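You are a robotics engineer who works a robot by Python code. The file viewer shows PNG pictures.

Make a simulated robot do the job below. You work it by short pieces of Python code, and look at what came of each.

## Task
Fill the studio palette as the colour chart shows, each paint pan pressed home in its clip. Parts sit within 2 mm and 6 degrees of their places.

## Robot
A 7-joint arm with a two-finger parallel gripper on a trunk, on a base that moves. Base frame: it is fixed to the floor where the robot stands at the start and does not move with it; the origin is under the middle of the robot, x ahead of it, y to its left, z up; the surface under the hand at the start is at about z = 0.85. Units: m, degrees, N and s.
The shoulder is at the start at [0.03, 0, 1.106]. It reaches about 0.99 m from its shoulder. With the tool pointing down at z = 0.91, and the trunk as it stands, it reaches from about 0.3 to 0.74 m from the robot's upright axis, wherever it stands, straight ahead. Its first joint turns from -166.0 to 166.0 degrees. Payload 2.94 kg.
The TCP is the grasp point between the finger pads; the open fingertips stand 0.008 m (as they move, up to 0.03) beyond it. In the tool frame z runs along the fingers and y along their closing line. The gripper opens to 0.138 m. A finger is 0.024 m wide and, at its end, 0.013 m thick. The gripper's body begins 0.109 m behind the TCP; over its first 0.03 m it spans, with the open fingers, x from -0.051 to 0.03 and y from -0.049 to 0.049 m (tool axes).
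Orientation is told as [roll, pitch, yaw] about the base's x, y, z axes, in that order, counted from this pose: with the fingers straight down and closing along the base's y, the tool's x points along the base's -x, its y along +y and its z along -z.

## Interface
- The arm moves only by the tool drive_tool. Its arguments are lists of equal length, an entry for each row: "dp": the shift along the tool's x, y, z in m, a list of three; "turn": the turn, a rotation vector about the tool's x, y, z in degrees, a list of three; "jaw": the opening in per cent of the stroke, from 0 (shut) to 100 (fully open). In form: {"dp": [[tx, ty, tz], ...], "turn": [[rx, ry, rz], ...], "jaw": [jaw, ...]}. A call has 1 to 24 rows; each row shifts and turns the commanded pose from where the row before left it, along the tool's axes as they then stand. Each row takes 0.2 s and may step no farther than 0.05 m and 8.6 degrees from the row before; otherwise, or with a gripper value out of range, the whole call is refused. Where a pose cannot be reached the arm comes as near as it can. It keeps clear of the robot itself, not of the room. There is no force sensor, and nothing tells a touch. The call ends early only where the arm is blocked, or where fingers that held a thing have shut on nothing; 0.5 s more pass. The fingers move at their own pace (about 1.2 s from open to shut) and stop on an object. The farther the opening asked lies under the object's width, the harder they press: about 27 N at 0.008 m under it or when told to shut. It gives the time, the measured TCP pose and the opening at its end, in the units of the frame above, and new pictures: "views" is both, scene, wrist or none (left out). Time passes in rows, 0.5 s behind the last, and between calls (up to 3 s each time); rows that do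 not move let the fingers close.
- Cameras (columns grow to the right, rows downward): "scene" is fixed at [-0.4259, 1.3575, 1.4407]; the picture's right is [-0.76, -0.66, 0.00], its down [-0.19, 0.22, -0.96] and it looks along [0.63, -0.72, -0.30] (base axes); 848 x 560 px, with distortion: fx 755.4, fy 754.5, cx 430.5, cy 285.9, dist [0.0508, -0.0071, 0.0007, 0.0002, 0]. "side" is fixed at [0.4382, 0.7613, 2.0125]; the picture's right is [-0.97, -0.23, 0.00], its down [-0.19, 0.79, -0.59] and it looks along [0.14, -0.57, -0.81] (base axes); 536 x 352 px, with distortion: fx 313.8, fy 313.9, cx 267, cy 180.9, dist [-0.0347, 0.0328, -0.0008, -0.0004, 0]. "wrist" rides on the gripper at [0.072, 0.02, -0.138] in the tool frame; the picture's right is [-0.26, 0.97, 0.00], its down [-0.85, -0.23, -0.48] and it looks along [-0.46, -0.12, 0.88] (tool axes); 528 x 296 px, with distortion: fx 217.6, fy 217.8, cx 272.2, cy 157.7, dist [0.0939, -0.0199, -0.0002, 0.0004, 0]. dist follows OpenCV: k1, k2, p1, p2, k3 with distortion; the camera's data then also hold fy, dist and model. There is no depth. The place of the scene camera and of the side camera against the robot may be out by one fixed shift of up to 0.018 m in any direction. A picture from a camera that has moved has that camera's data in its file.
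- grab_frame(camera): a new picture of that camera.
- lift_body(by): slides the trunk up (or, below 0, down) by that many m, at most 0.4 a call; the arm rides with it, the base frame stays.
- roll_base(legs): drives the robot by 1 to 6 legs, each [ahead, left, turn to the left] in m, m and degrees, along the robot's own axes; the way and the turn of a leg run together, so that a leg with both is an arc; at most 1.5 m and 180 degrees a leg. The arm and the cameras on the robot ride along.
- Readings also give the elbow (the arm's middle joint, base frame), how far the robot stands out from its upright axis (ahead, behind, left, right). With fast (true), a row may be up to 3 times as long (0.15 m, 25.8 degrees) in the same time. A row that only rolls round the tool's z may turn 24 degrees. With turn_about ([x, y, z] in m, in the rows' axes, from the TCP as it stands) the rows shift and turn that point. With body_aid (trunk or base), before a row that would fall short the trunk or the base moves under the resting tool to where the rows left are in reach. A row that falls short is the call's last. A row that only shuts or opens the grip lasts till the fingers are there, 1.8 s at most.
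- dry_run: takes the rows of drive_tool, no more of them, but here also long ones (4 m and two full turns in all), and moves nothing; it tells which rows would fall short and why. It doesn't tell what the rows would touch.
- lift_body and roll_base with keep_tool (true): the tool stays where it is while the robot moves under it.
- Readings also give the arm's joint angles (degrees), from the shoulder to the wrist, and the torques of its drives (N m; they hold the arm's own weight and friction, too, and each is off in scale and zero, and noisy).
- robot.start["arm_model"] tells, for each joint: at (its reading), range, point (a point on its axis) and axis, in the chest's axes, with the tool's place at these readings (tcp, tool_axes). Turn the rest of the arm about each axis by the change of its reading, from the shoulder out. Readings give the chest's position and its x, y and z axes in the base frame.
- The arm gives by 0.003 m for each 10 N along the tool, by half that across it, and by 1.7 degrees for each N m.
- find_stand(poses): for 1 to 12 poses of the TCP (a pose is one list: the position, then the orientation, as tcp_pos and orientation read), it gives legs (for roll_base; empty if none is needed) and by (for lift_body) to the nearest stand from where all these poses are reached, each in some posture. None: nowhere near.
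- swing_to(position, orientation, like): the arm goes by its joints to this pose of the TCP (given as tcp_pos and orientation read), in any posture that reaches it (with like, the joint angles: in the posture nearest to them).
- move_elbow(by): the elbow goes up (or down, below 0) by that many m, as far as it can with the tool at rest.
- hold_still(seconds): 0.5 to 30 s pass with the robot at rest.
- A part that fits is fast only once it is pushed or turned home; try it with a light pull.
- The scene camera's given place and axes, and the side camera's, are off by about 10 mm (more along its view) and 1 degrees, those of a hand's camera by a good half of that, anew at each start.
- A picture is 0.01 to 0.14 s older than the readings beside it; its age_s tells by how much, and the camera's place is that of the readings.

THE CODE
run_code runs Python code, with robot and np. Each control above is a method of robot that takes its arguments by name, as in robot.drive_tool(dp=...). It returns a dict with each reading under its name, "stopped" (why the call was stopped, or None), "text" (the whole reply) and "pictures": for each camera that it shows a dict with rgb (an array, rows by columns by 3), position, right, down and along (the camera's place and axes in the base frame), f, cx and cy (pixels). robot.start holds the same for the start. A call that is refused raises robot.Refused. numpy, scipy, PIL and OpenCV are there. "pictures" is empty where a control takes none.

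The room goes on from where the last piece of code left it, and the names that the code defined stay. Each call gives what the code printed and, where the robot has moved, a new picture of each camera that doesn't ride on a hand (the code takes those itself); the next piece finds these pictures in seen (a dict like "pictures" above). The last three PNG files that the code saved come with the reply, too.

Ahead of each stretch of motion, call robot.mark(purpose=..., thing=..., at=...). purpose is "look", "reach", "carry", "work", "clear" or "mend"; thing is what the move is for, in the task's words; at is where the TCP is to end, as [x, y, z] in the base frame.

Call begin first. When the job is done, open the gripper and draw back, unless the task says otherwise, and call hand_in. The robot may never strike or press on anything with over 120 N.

Request:
begin()

```text
The code runs in /workdir/runs/start0.
time_s: 0.0
tcp_pos: [0.4318, 0.0336, 1.1129]
orientation: [0.1, 0.0, 0.0]
width: 0.138
joint angles: [-9.9, 4.1, -5.5, 104.4, 0.4, 71.5, 4.3]
joint torques: [-0.35, -7.94, -0.09, -8.93, -0.07, 0.16, 0.02]
elbow: [0.0902, 0.0081, 1.4632]
trunk travel left (down, up): [-0.327, 0.127]
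robot x, y, heading: [-0.0004, 0.0017, 0.2]
stands out: [0.482, 0.283, 0.283, 0.283]
chest position: [0.0009, -0.0002, 1.1069]
chest axes: [[1.0, 0.0, 0.0], [0.0, 1.0, 0.0], [0.0, 0.0, 1.0]]
at 0 s; pictures: scene, side
```

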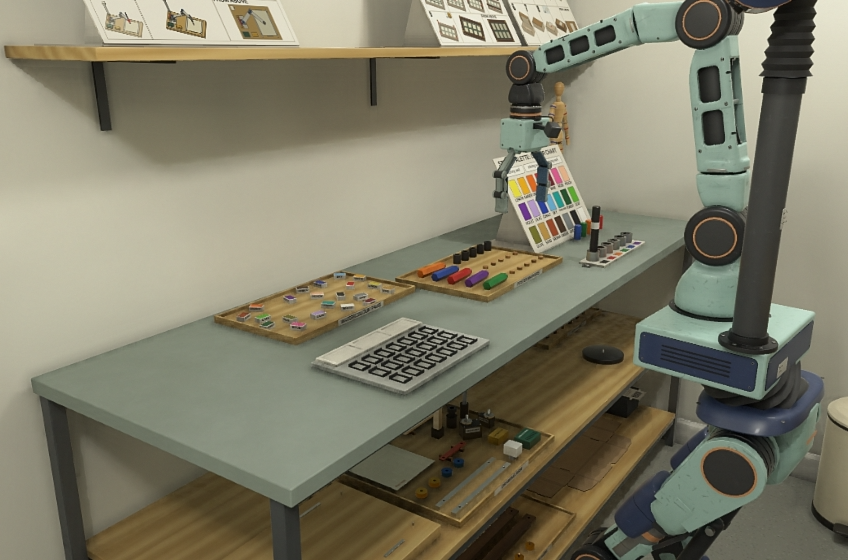

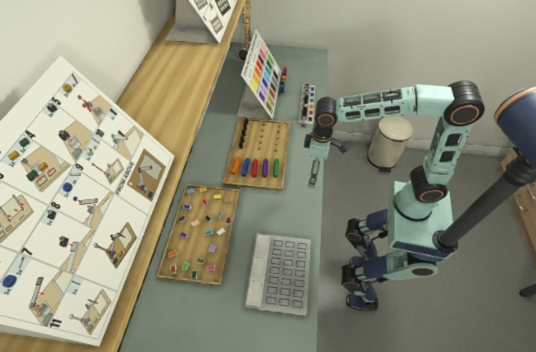

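```python
from PIL import Image
import cv2, json
print({k:(v if k not in('pictures',) else list(v)) for k,v in robot.start.items()})
P={}
for c in ['scene','side','wrist']:
    r=robot.grab_frame(camera=c)
    P[c]=r['pictures'][c]
    print({k:v for k,v in P[c].items() if k!='rgb'})
def save(img,name,box=None,s=1):
    im=Image.fromarray(np.asarray(img).astype(np.uint8))
    if box: im=im.crop(box)
    im=im.resize((int(im.width*s),int(im.height*s)),Image.LANCZOS)
    im.save(name)
save(P['wrist']['rgb'],'w.png',s=3)
save(P['scene']['rgb'],'a.png',(470,130,670,280),6)
save(P['scene']['rgb'],'b.png',(200,250,500,410),5)
```

```text
{'stopped': None, 'text': 'time_s: 0.0\ntcp_pos: [0.4318, 0.0336, 1.1129]\norientation: [0.1, 0.0, 0.0]\nwidth: 0.138\njoint angles: [-9.9, 4.1, -5.5, 104.4, 0.4, 71.5, 4.3]\njoint torques: [-0.35, -7.94, -0.09, -8.93, -0.07, 0.16, 0.02]\nelbow: [0.0902, 0.0081, 1.4632]\ntrunk travel left (down, up): [-0.327, 0.127]\nrobot x, y, heading: [-0.0004, 0.0017, 0.2]\nstands out: [0.482, 0.283, 0.283, 0.283]\nchest position: [0.0009, -0.0002, 1.1069]\nchest axes: [[1.0, 0.0, 0.0], [0.0, 1.0, 0.0], [0.0, 0.0, 1.0]]', 'time_s': 0.0, 'tcp_pos': [0.4318, 0.0336, 1.1129], 'orientation': [0.1, 0.0, 0.0], 'width': 0.138, 'joint angles': [-9.9, 4.1, -5.5, 104.4, 0.4, 71.5, 4.3], 'joint torques': [-0.35, -7.94, -0.09, -8.93, -0.07, 0.16, 0.02], 'elbow': [0.0902, 0.0081, 1.4632], 'trunk travel left (down, up)': [-0.327, 0.127], 'robot x, y, heading': [-0.0004, 0.0017, 0.2], 'stands out': [0.482, 0.283, 0.283, 0.283], 'chest position': [0.0009, -0.0002, 1.1069], 'chest axes': [[1.0, 0.0, 0.0], [0.0, 1.0, 0.0], [0.0, 0.0, 1.0]], 'pictures': ['scene', 'wrist', 'side'], 'arm_model': {'at': [-9.95, 4.12, -5.5, 104.43, 0.42, 71.46, 4.33], 'range': [[-164.0, 164.0],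 [-84.0, 118.0], [-147.0, 147.0], [2.0, 147.0], [-164.0, 164.0], [-115.0, 115.0], [-172.0, 172.0]], 'point': [[0.03, 0.0, -0.14], [0.03, 0.0, 0.0], [0.0377, 0.0013, 0.1077], [0.0895, 0.0071, 0.3566], [0.2062, 0.0162, 0.3535], [0.4312, 0.0332, 0.2778], [0.4312, 0.0332, 0.2078]], 'axis': [[0.0, 0.0, -1.0], [-0.1728, 0.985, 0.0], [0.0708, 0.0124, 0.9974], [-0.0778, 0.9969, -0.0069], [0.9454, 0.0716, -0.3178], [-0.0755, 0.9971, 0.0001], [0.0001, 0.0001, -1.0]], 'slides': [False, False, False, False, False, False, False], 'tcp': [0.4312, 0.0333, 0.0058], 'tool_axes': [[-1.0, 0.0, -0.0001], [0.0, 1.0, 0.0001], [0.0001, 0.0001, -1.0]]}}
{'position': array([-0.4259,  1.3575,  1.4407]), 'right': array([-0.7555, -0.6551,  0.    ]), 'down': array([-0.194 ,  0.2237, -0.9551]), 'along': array([ 0.6258, -0.7216, -0.2962]), 'f': 755.4, 'cx': 430.5, 'cy': 285.9, 'fy': 754.5, 'dist': array([ 0.0508, -0.0071,  0.0007,  0.0002,  0.    ]), 'model': 'radial', 'age_s': 0.108}
{'position': array([0.4382, 0.7613, 2.0125]), 'right': array([-0.9726, -0.2324,  0.    ]), 'down': array([-0.1878,  0.7861, -0.5889]), 'along': array([ 0.1368, -0.5728, -0.8082]), 'f': 313.8, 'cx': 267.0, 'cy': 180.9, 'fy': 313.9, 'dist': array([-0.0347,  0.0328, -0.0008, -0.0004,  0.    ]), 'model': 'radial', 'age_s': 0.101}
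{'position': array([0.3595, 0.0538, 1.2525]), 'right': array([0.2629, 0.9649, 0.002 ]), 'down': array([ 0.8486, -0.2322,  0.4752]), 'along': array([ 0.459 , -0.1233, -0.8799]), 'f': 217.6, 'cx': 272.2, 'cy': 157.7, 'fy': 217.8, 'dist': array([ 0.0939, -0.0199, -0.0002,  0.0004,  0.    ]), 'model': 'radial', 'age_s': 0.079}
at 0 s; pictures: w.png, a.png, b.png
```

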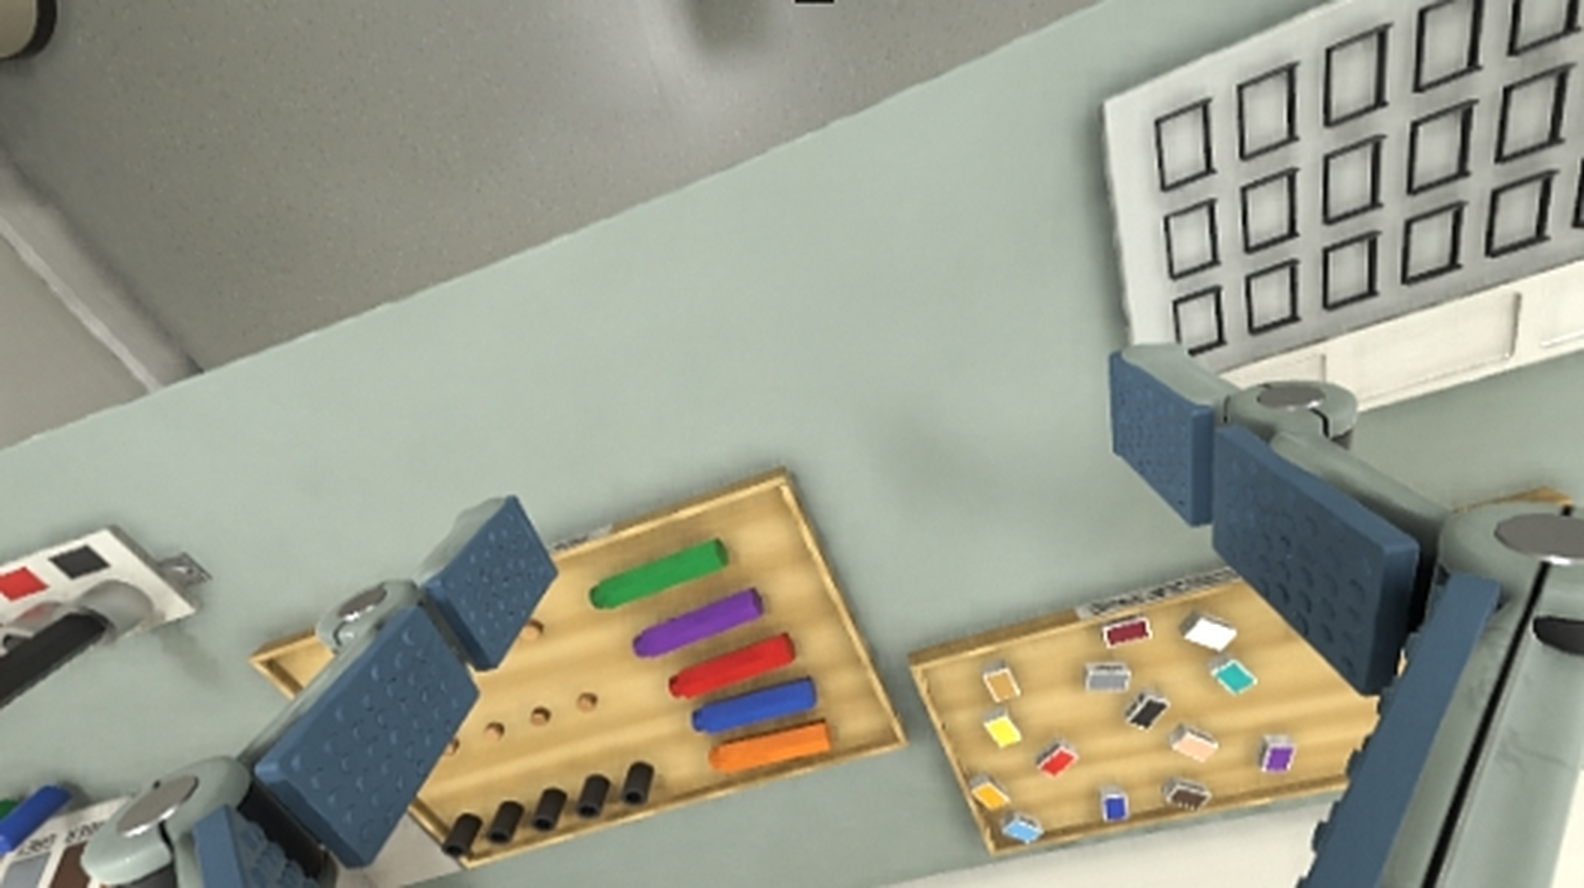

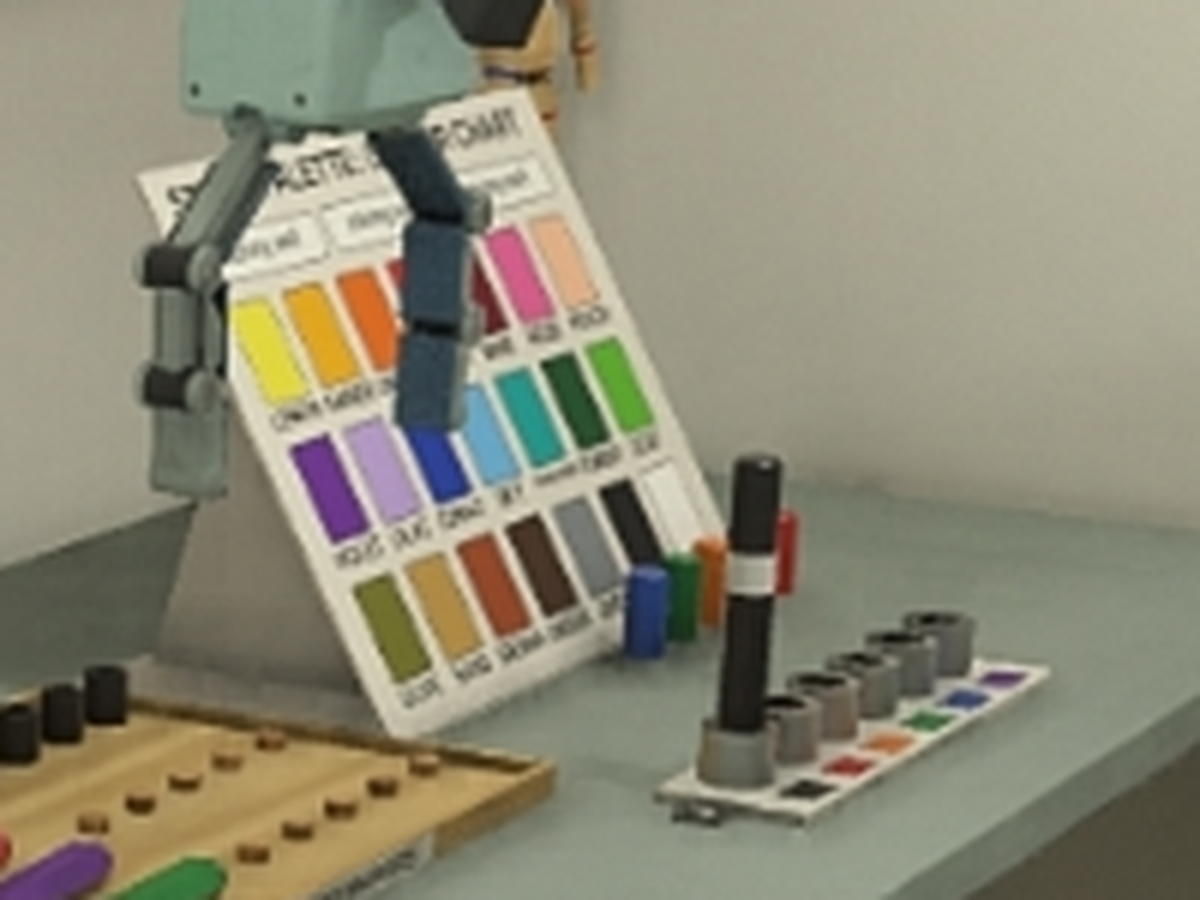

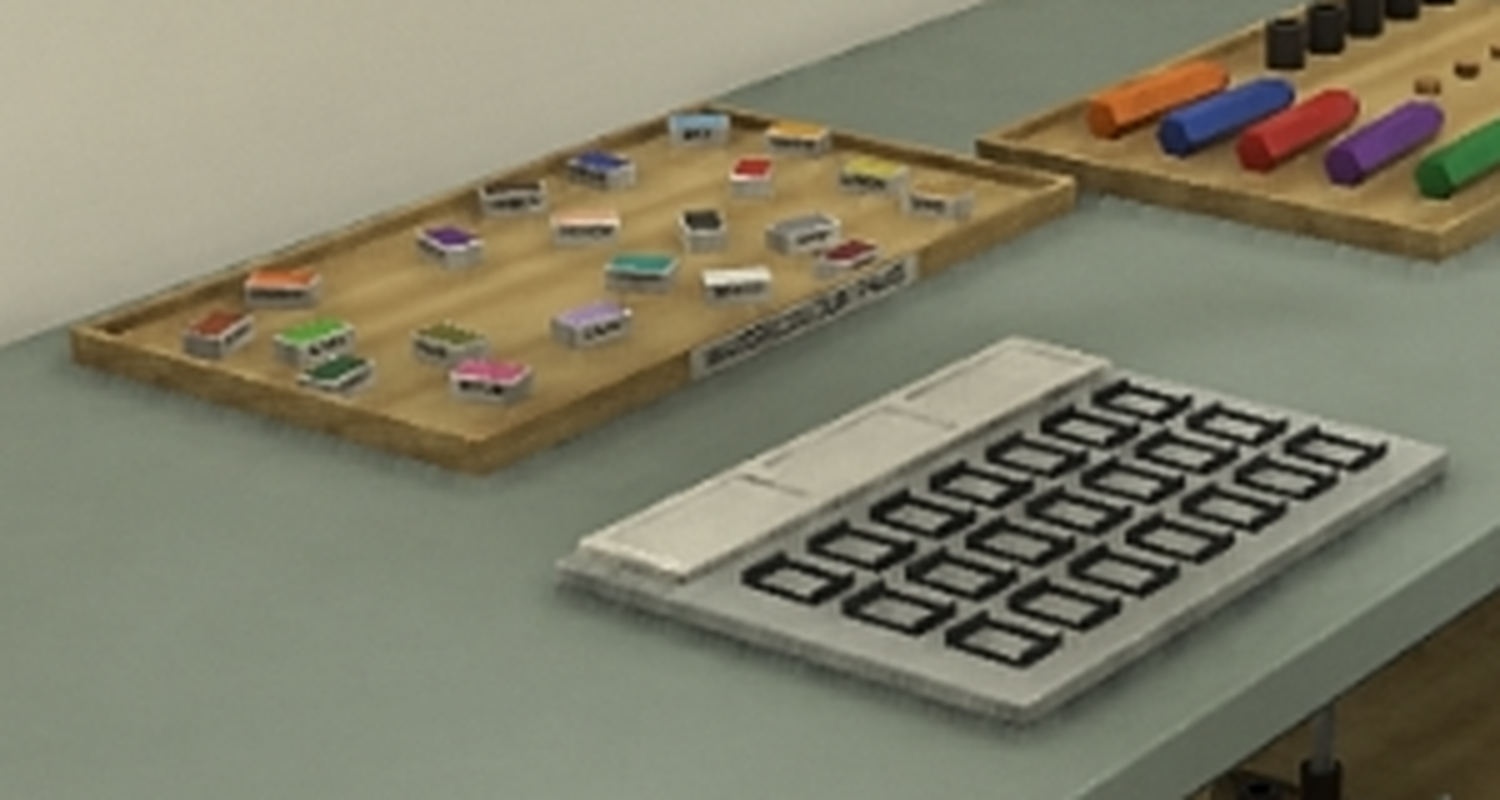

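```python
def avg(c,n=8):
    fr=[robot.grab_frame(camera=c)['pictures'][c] for i in range(n)]
    p=dict(fr[-1]); p['rgb']=np.mean([f['rgb'].astype(float) for f in fr],0)
    print(c,'noise',np.std(fr[0]['rgb'].astype(float)-fr[1]['rgb']))
    return p
import time
t=time.time()
S0=avg('scene'); D0=avg('side'); W0=avg('wrist')
print(time.time()-t)
save(D0['rgb'],'a.png',(140,170,330,330),7)
save(D0['rgb'],'b.png',(0,0,330,352),4)
save(S0['rgb'],'w.png',(60,0,600,60),3)
def Kof(p): return np.array([[p['f'],0,p['cx']],[0,p.get('fy',p['f']),p['cy']],[0,0,1.]])
def Rof(p):
    R=np.array([p['right'],p['down'],p['along']],float)
    u,s,vt=np.linalg.svd(R); return u@vt
def ray(p,uv):
    uv=np.array(uv,float).reshape(-1,1,2)
    n=cv2.undistortPointsIter(uv,Kof(p),np.array(p['dist'],float),None,None,(3,50,1e-9)).reshape(-1,2)
    return np.c_[n,np.ones(len(n))]@Rof(p)
def onz(p,uv,z):
    d=ray(p,uv); o=np.array(p['position'])
    return o+d*((z-o[2])/d[:,2])[:,None]
def proj(p,X):
    X=np.array(X,float).reshape(-1,3)
    c=(X-p['position'])@Rof(p).T
    x=c[:,0]/c[:,2];y=c[:,1]/c[:,2];k1,k2,p1,p2,k3=p['dist'];r2=x*x+y*y
    g=1+k1*r2+k2*r2*r2+k3*r2**3
    xd=x*g+2*p1*x*y+p2*(r2+2*x*x);yd=y*g+p1*(r2+2*y*y)+2*p2*x*y
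    uv=np.c_[p['f']*xd+p['cx'],p['fy']*yd+p['cy']]
    uv[(c[:,2]<=0)|(r2>3.3)]=-1e4
    return uv
print('pal',onz(S0,[(311.5,363),(405,392),(489,340),(403,319)],0.86))
print('pal',onz(D0,[(245,307),(307,315),(311,239),(256,234)],0.86))
print('tray',onz(S0,[(215,316),(296,338),(415,286),(341,271)],0.865))
print('tray',onz(D0,[(157,277),(221,285),(239,190),(185,185)],0.865))
```

```text
scene noise 1.0820527646374174
side noise 1.0829711543470306
wrist noise 1.2580219373031332
8.448263883590698
pal [[0.64352634 0.47842203 0.86      ]
 [0.41620509 0.45586774 0.86      ]
 [0.45552355 0.15293001 0.86      ]
 [0.68165631 0.17573254 0.86      ]]
pal [[0.58079629 0.49824906 0.86      ]
 [0.36348087 0.47414074 0.86      ]
 [0.39459078 0.18397138 0.86      ]
 [0.61481491 0.213625   0.86      ]]
tray [[ 1.00921901  0.44999765  0.865     ]
 [ 0.76166591  0.41949959  0.865     ]
 [ 0.82007535 -0.01846746  0.865     ]
 [ 1.06692866  0.01123184  0.865     ]]
tray [[0.92739614 0.47315735 0.865     ]
 [0.68657387 0.44525635 0.865     ]
 [0.74157668 0.02542626 0.865     ]
 [0.98528635 0.05586372 0.865     ]]
at 0 s; pictures: a.png, b.png, w.png
```

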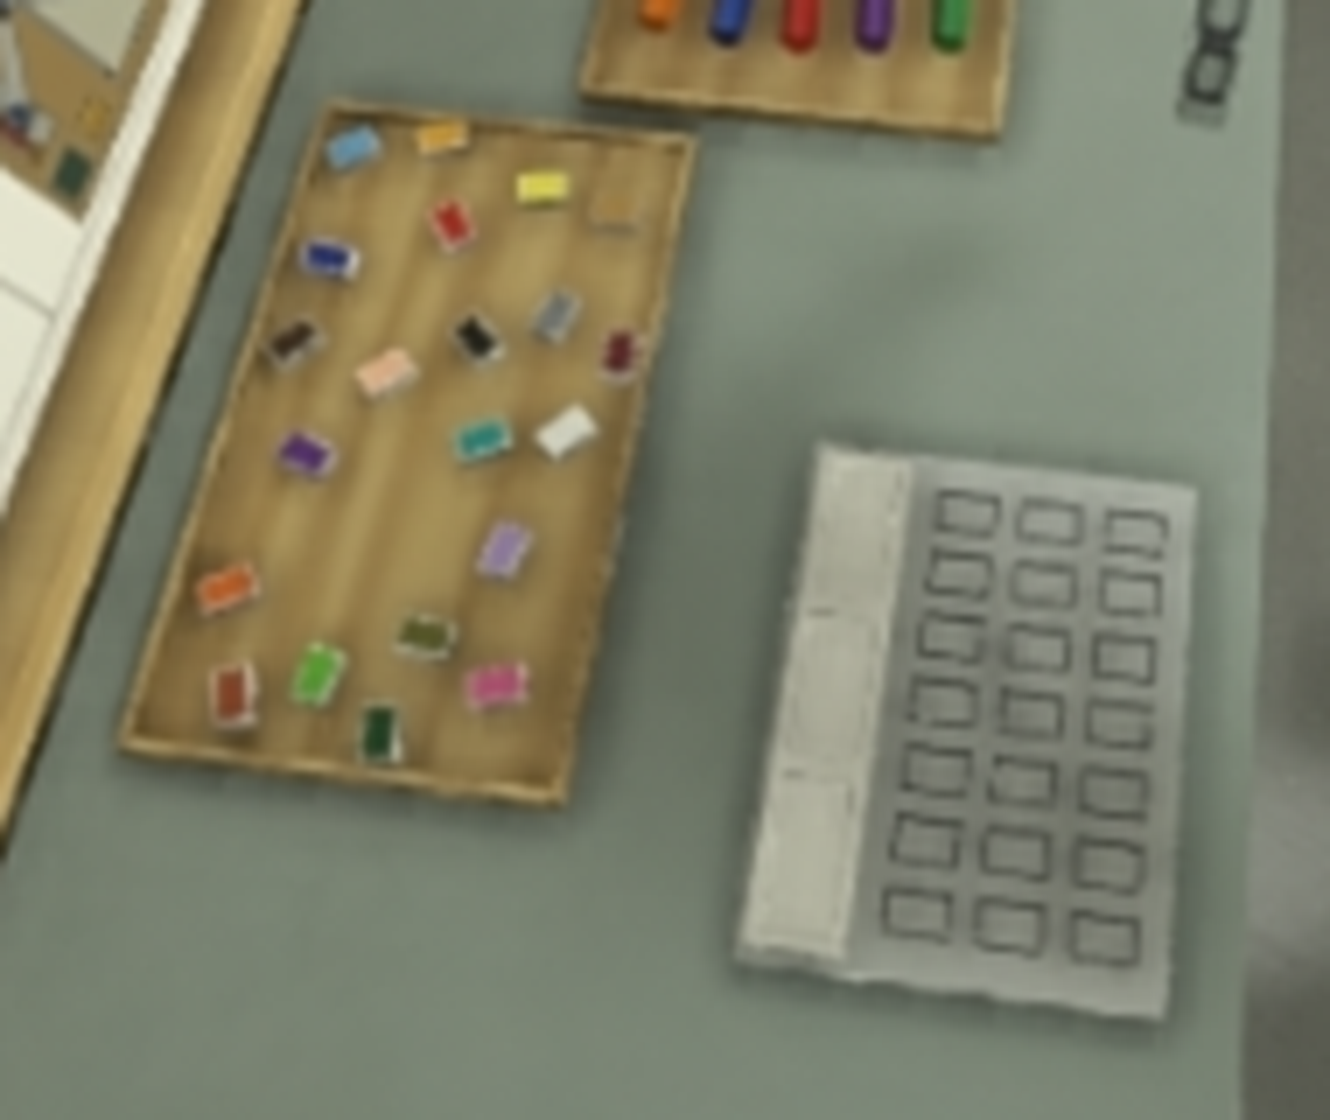

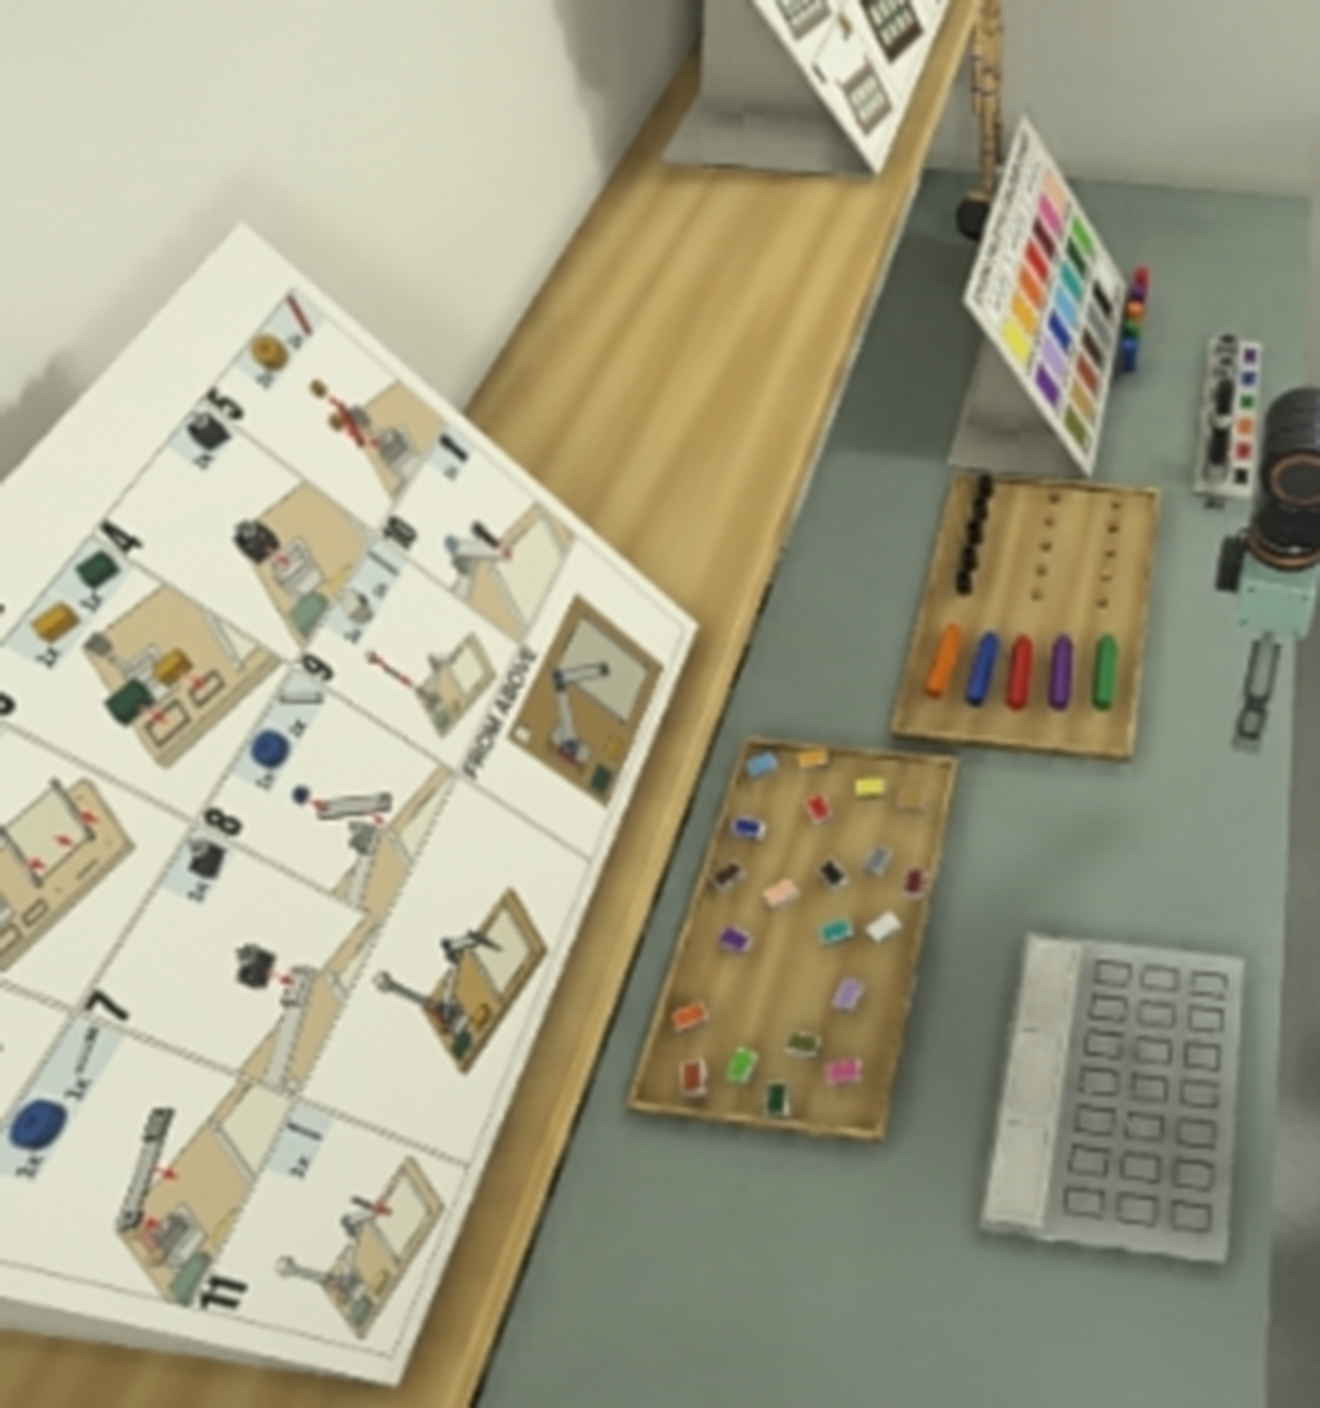

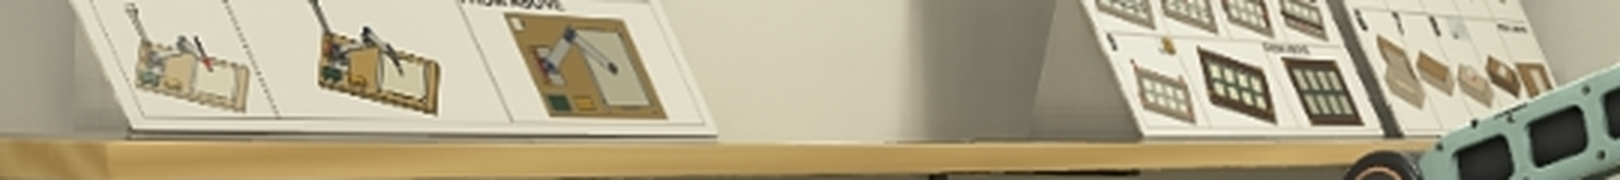

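```python
save(D0['rgb'],'a.png',(290,60,536,352),5)
g=(np.clip(S0['rgb']/255,0,1)**0.7*255)
save(g,'b.png',(440,260,848,560),4)
print('wrist pal',onz(W0,[(1107/3,100/3)],0.86))
print('wrist tray',onz(W0,[(908/3,655/3),(992/3,852/3),(1555/3,490/3)],0.865))
print('wrist table edge',onz(W0,[(0,447/3),(200/3,372/3),(600/3,220/3),(1100/3,3/3)],0.85))
print('side table edge',onz(D0,[(327,50),(323,200),(317,350)],0.85))
print('scene table',onz(S0,[(32,379),(292,490),(680,237)],0.85))
for poses in ([[0.95,0.1,0.865,0,0,0],[0.9,0.43,0.865,0,0,0],[0.41,0.22,0.87,0,0,0],[0.39,0.44,0.87,0,0,0]],[[0.95,0.1,0.865,0,0,0]],[[0.95,0.1,0.865,0,-30,0]]):
    print(robot.find_stand(poses=poses)['text'])
```

```text
wrist pal [[0.39598647 0.19710556 0.86      ]]
wrist tray [[0.73729434 0.02611231 0.865     ]
 [0.9945203  0.0520119  0.865     ]
 [0.69709603 0.44802466 0.865     ]]
wrist table edge [[ 0.41579128 -0.49396054  0.85      ]
 [ 0.40256434 -0.34732916  0.85      ]
 [ 0.37923521 -0.07848913  0.85      ]
 [ 0.3552425   0.19865065  0.85      ]]
side table edge [[ 0.49718026 -1.19951     0.85      ]
 [ 0.37146721 -0.01873676  0.85      ]
 [ 0.31275975  0.57302627  0.85      ]]
scene table [[ 1.00040194  0.85092458  0.85      ]
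 [ 0.33390529  0.77860792  0.85      ]
 [ 0.5568088  -1.03831297  0.85      ]]
legs: None
by: None
legs: None
by: None
legs: None
by: None
at 0 s; pictures: scene, side, a.png, b.png
```

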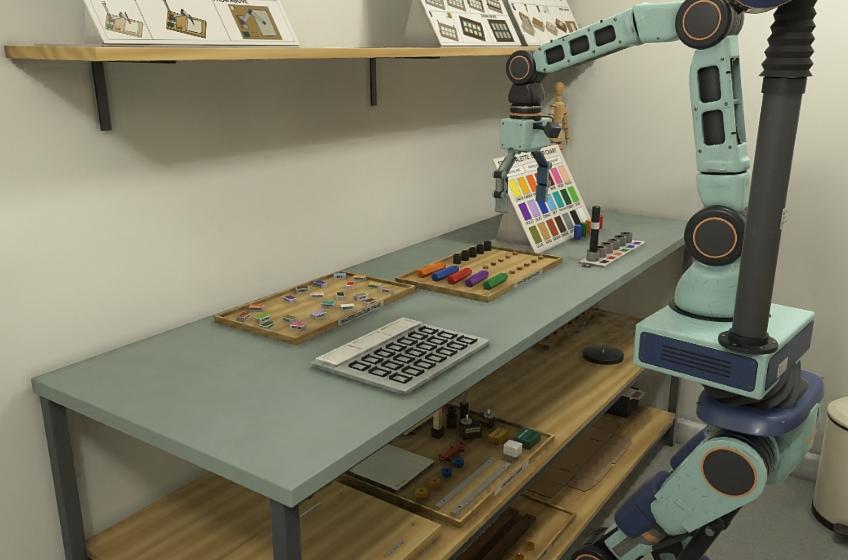

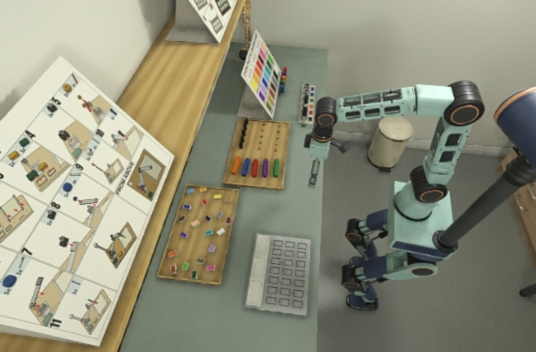

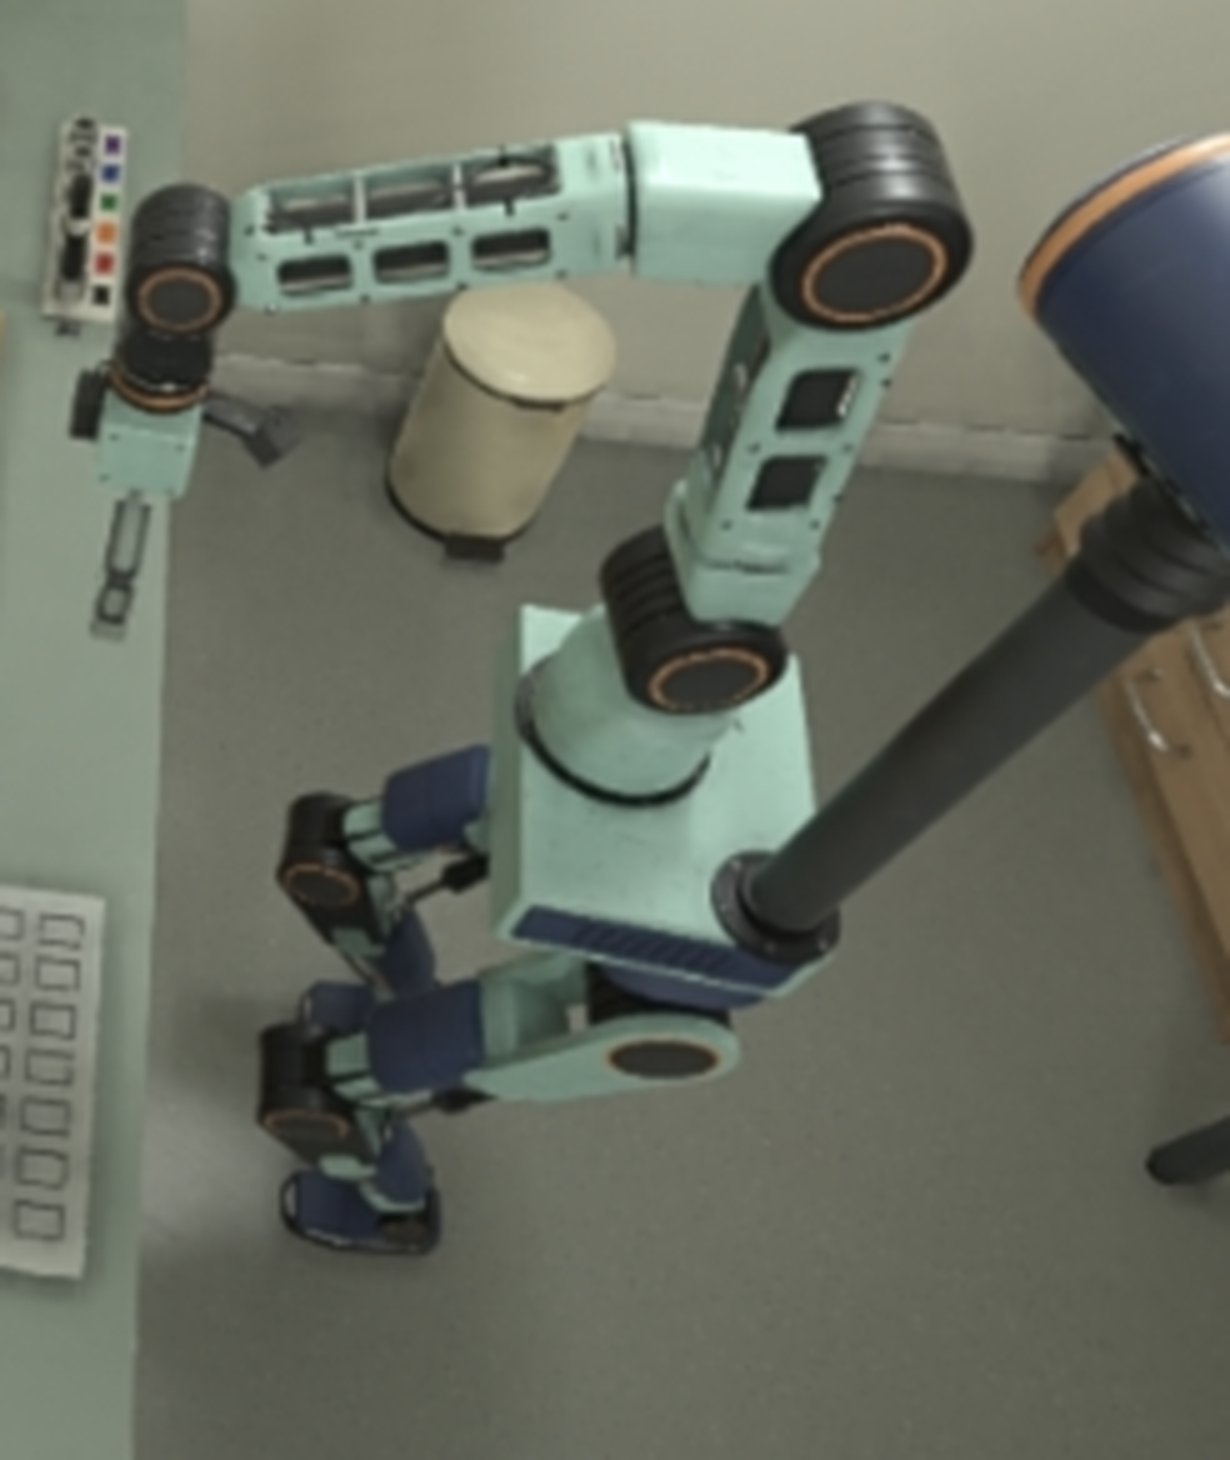

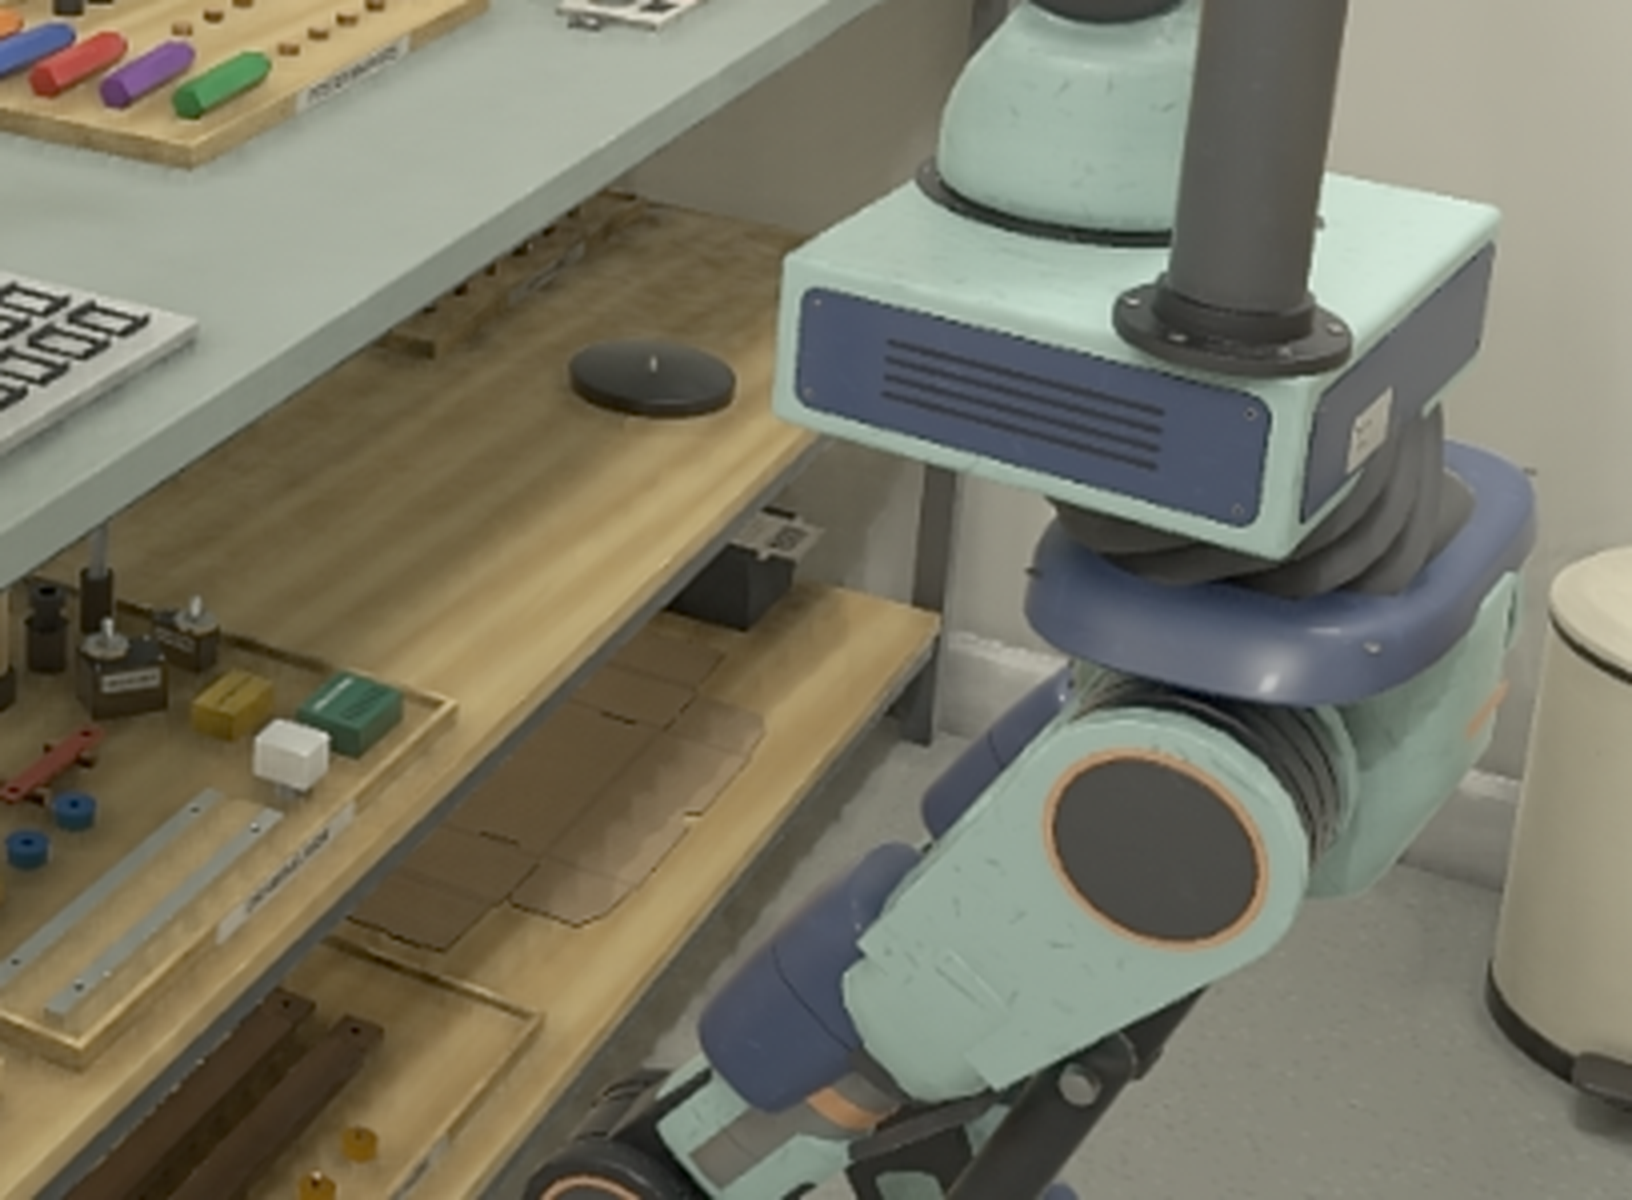

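```python
for x in [0.6,0.7,0.74,0.77,0.8,0.83,0.86,0.9]:
    print(x,[robot.find_stand(poses=[[x,0.2,0.87,0,p,0]])['text'].replace('\n',' ') for p in (0,-20,20)])
for p in (-30,-40,-50,-60):
    print(p,robot.find_stand(poses=[[0.96,0.08,0.87,0,p,0]])['text'].replace('\n',' '))
print(robot.dry_run(dp=[[-0.5,0,0.24]],turn=[[0,0,0]],jaw=[50])['text'])
print(robot.dry_run(dp=[[-0.38,0,0.24]],turn=[[0,0,0]],jaw=[50])['text'])
```

```text
0.6 ['legs: [[0.075, 0.0, 0.0]] by: 0.0', 'legs: [] by: 0.0', 'legs: [[0.075, 0.075, 0.0]] by: 0.0']
0.7 ['legs: [[0.075, 0.075, 0.0]] by: 0.0', 'legs: [[0.075, 0.0, 0.0]] by: 0.0', 'legs: None by: None']
0.74 ['legs: [[0.075, 0.075, 0.0]] by: 0.0', 'legs: [[0.075, 0.075, 0.0]] by: 0.0', 'legs: None by: None']
0.77 ['legs: [[0.075, 0.075, 0.0]] by: 0.0', 'legs: [[0.075, 0.075, 0.0]] by: 0.0', 'legs: None by: None']
0.8 ['legs: None by: None', 'legs: [[0.075, 0.075, 0.0]] by: 0.0', 'legs: None by: None']
0.83 ['legs: None by: None', 'legs: [[0.075, 0.075, 0.0]] by: 0.0', 'legs: None by: None']
0.86 ['legs: None by: None', 'legs: [[0.075, 0.075, 0.0]] by: 0.0', 'legs: None by: None']
0.9 ['legs: None by: None', 'legs: None by: None', 'legs: None by: None']
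-30 legs: None by: None
-40 legs: None by: None
-50 legs: [[0.075, 0.075, 0.0]] by: 0.0
-60 legs: [[0.075, 0.075, 0.0]] by: -0.1
would fall short: row 1 (row 1: the arm is stretched; short by 0.223 m and 0.0 degrees; no clear posture reaches the last pose from here; it does with the base 0.3 m ahead and 0.0 to the left; with body_aid the robot looks for a place from which the rows are in reach)
would fall short: row 1 (row 1: the arm is stretched; short by 0.085 m and 0.0 degrees; no clear posture reaches the last pose from here; it does with the base 0.2 m ahead and 0.0 to the left; it does with the tool turned by [0.0, -30.0, 0.0] degrees about the base axes; with body_aid the robot looks for a place from which the rows are in reach)
at 0 s; pictures: scene, side
```

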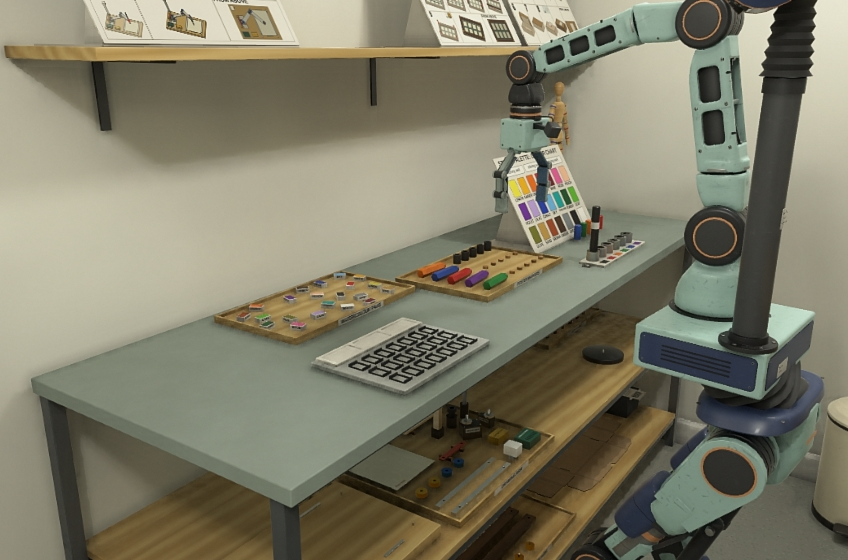

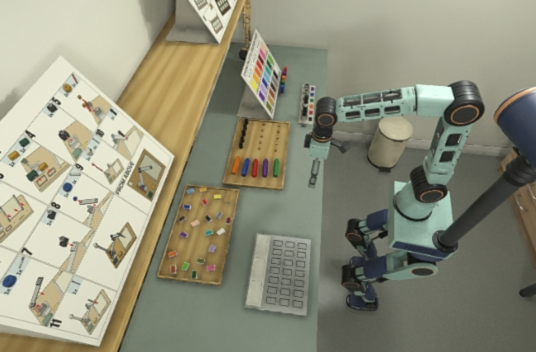

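```python
for y in [-0.9,-0.75,-0.6,-0.45,-0.3]:
    print(y,robot.find_stand(poses=[[0.85,y,0.87,0,0,0]])['text'].replace('\n',' '))
for y in [0.15,0.225,0.3,0.375,0.45,0.6,0.75,0.9]:
    print(y,robot.find_stand(poses=[[0.78,y,0.87,0,0,0]])['text'].replace('\n',' '))
def tri(obs):
    A=np.zeros((3,3));b=np.zeros(3)
    for p,uv in obs:
        d=ray(p,uv)[0];d/=np.linalg.norm(d);M=np.eye(3)-np.outer(d,d);A+=M;b+=M@p['position']
    X=np.linalg.solve(A,b)
    return X,[np.round(proj(p,X)[0]-uv,1) for p,uv in obs]
print('knee',tri([(D0,(351,284.4)),(S0,(590,565))]))
print('hip',tri([(D0,(290+663/5,60+1057/5)),(S0,(729,472))]))
print('wrist',tri([(D0,(290+180/5,60+300/5)),(S0,(519,67))]))
print('shoulder',tri([(D0,(290+710/5,60+678/5)),(S0,(713,238))]))
save(g,'b.png',(0,340,480,560),3.3)
save(g,'a.png',(560,190,760,480),4)
```

```text
-0.9 legs: None by: None
-0.75 legs: [[0.15, -0.675, 0.0]] by: 0.0
-0.6 legs: [[0.15, -0.675, 0.0]] by: 0.0
-0.45 legs: None by: None
-0.3 legs: None by: None
0.15 legs: None by: None
0.225 legs: None by: None
0.3 legs: None by: None
0.375 legs: None by: None
0.45 legs: None by: None
0.6 legs: [[0.525, 1.125, 0.0]] by: 0.0
0.75 legs: [[0.375, 1.125, 0.0]] by: 0.0
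0.9 legs: [[0.225, 1.125, 0.0]] by: 0.0
knee (array([0.15854212, 0.19697968, 0.48281763]), [array([-1.4,  1. ]), array([ 4. , -1.4])])
hip (array([-0.06969716,  0.18214041,  0.77129479]), [array([-1.1,  0.7]), array([ 2.9, -1.3])])
wrist (array([0.43289642, 0.1026588 , 1.41393853]), [array([-1.4,  1.1]), array([ 2.2, -1.4])])
shoulder (array([0.03742117, 0.07592994, 1.13605337]), [array([-1.6,  0.9]), array([ 3. , -1.9])])
at 0 s; pictures: scene, side, b.png, a.png
```

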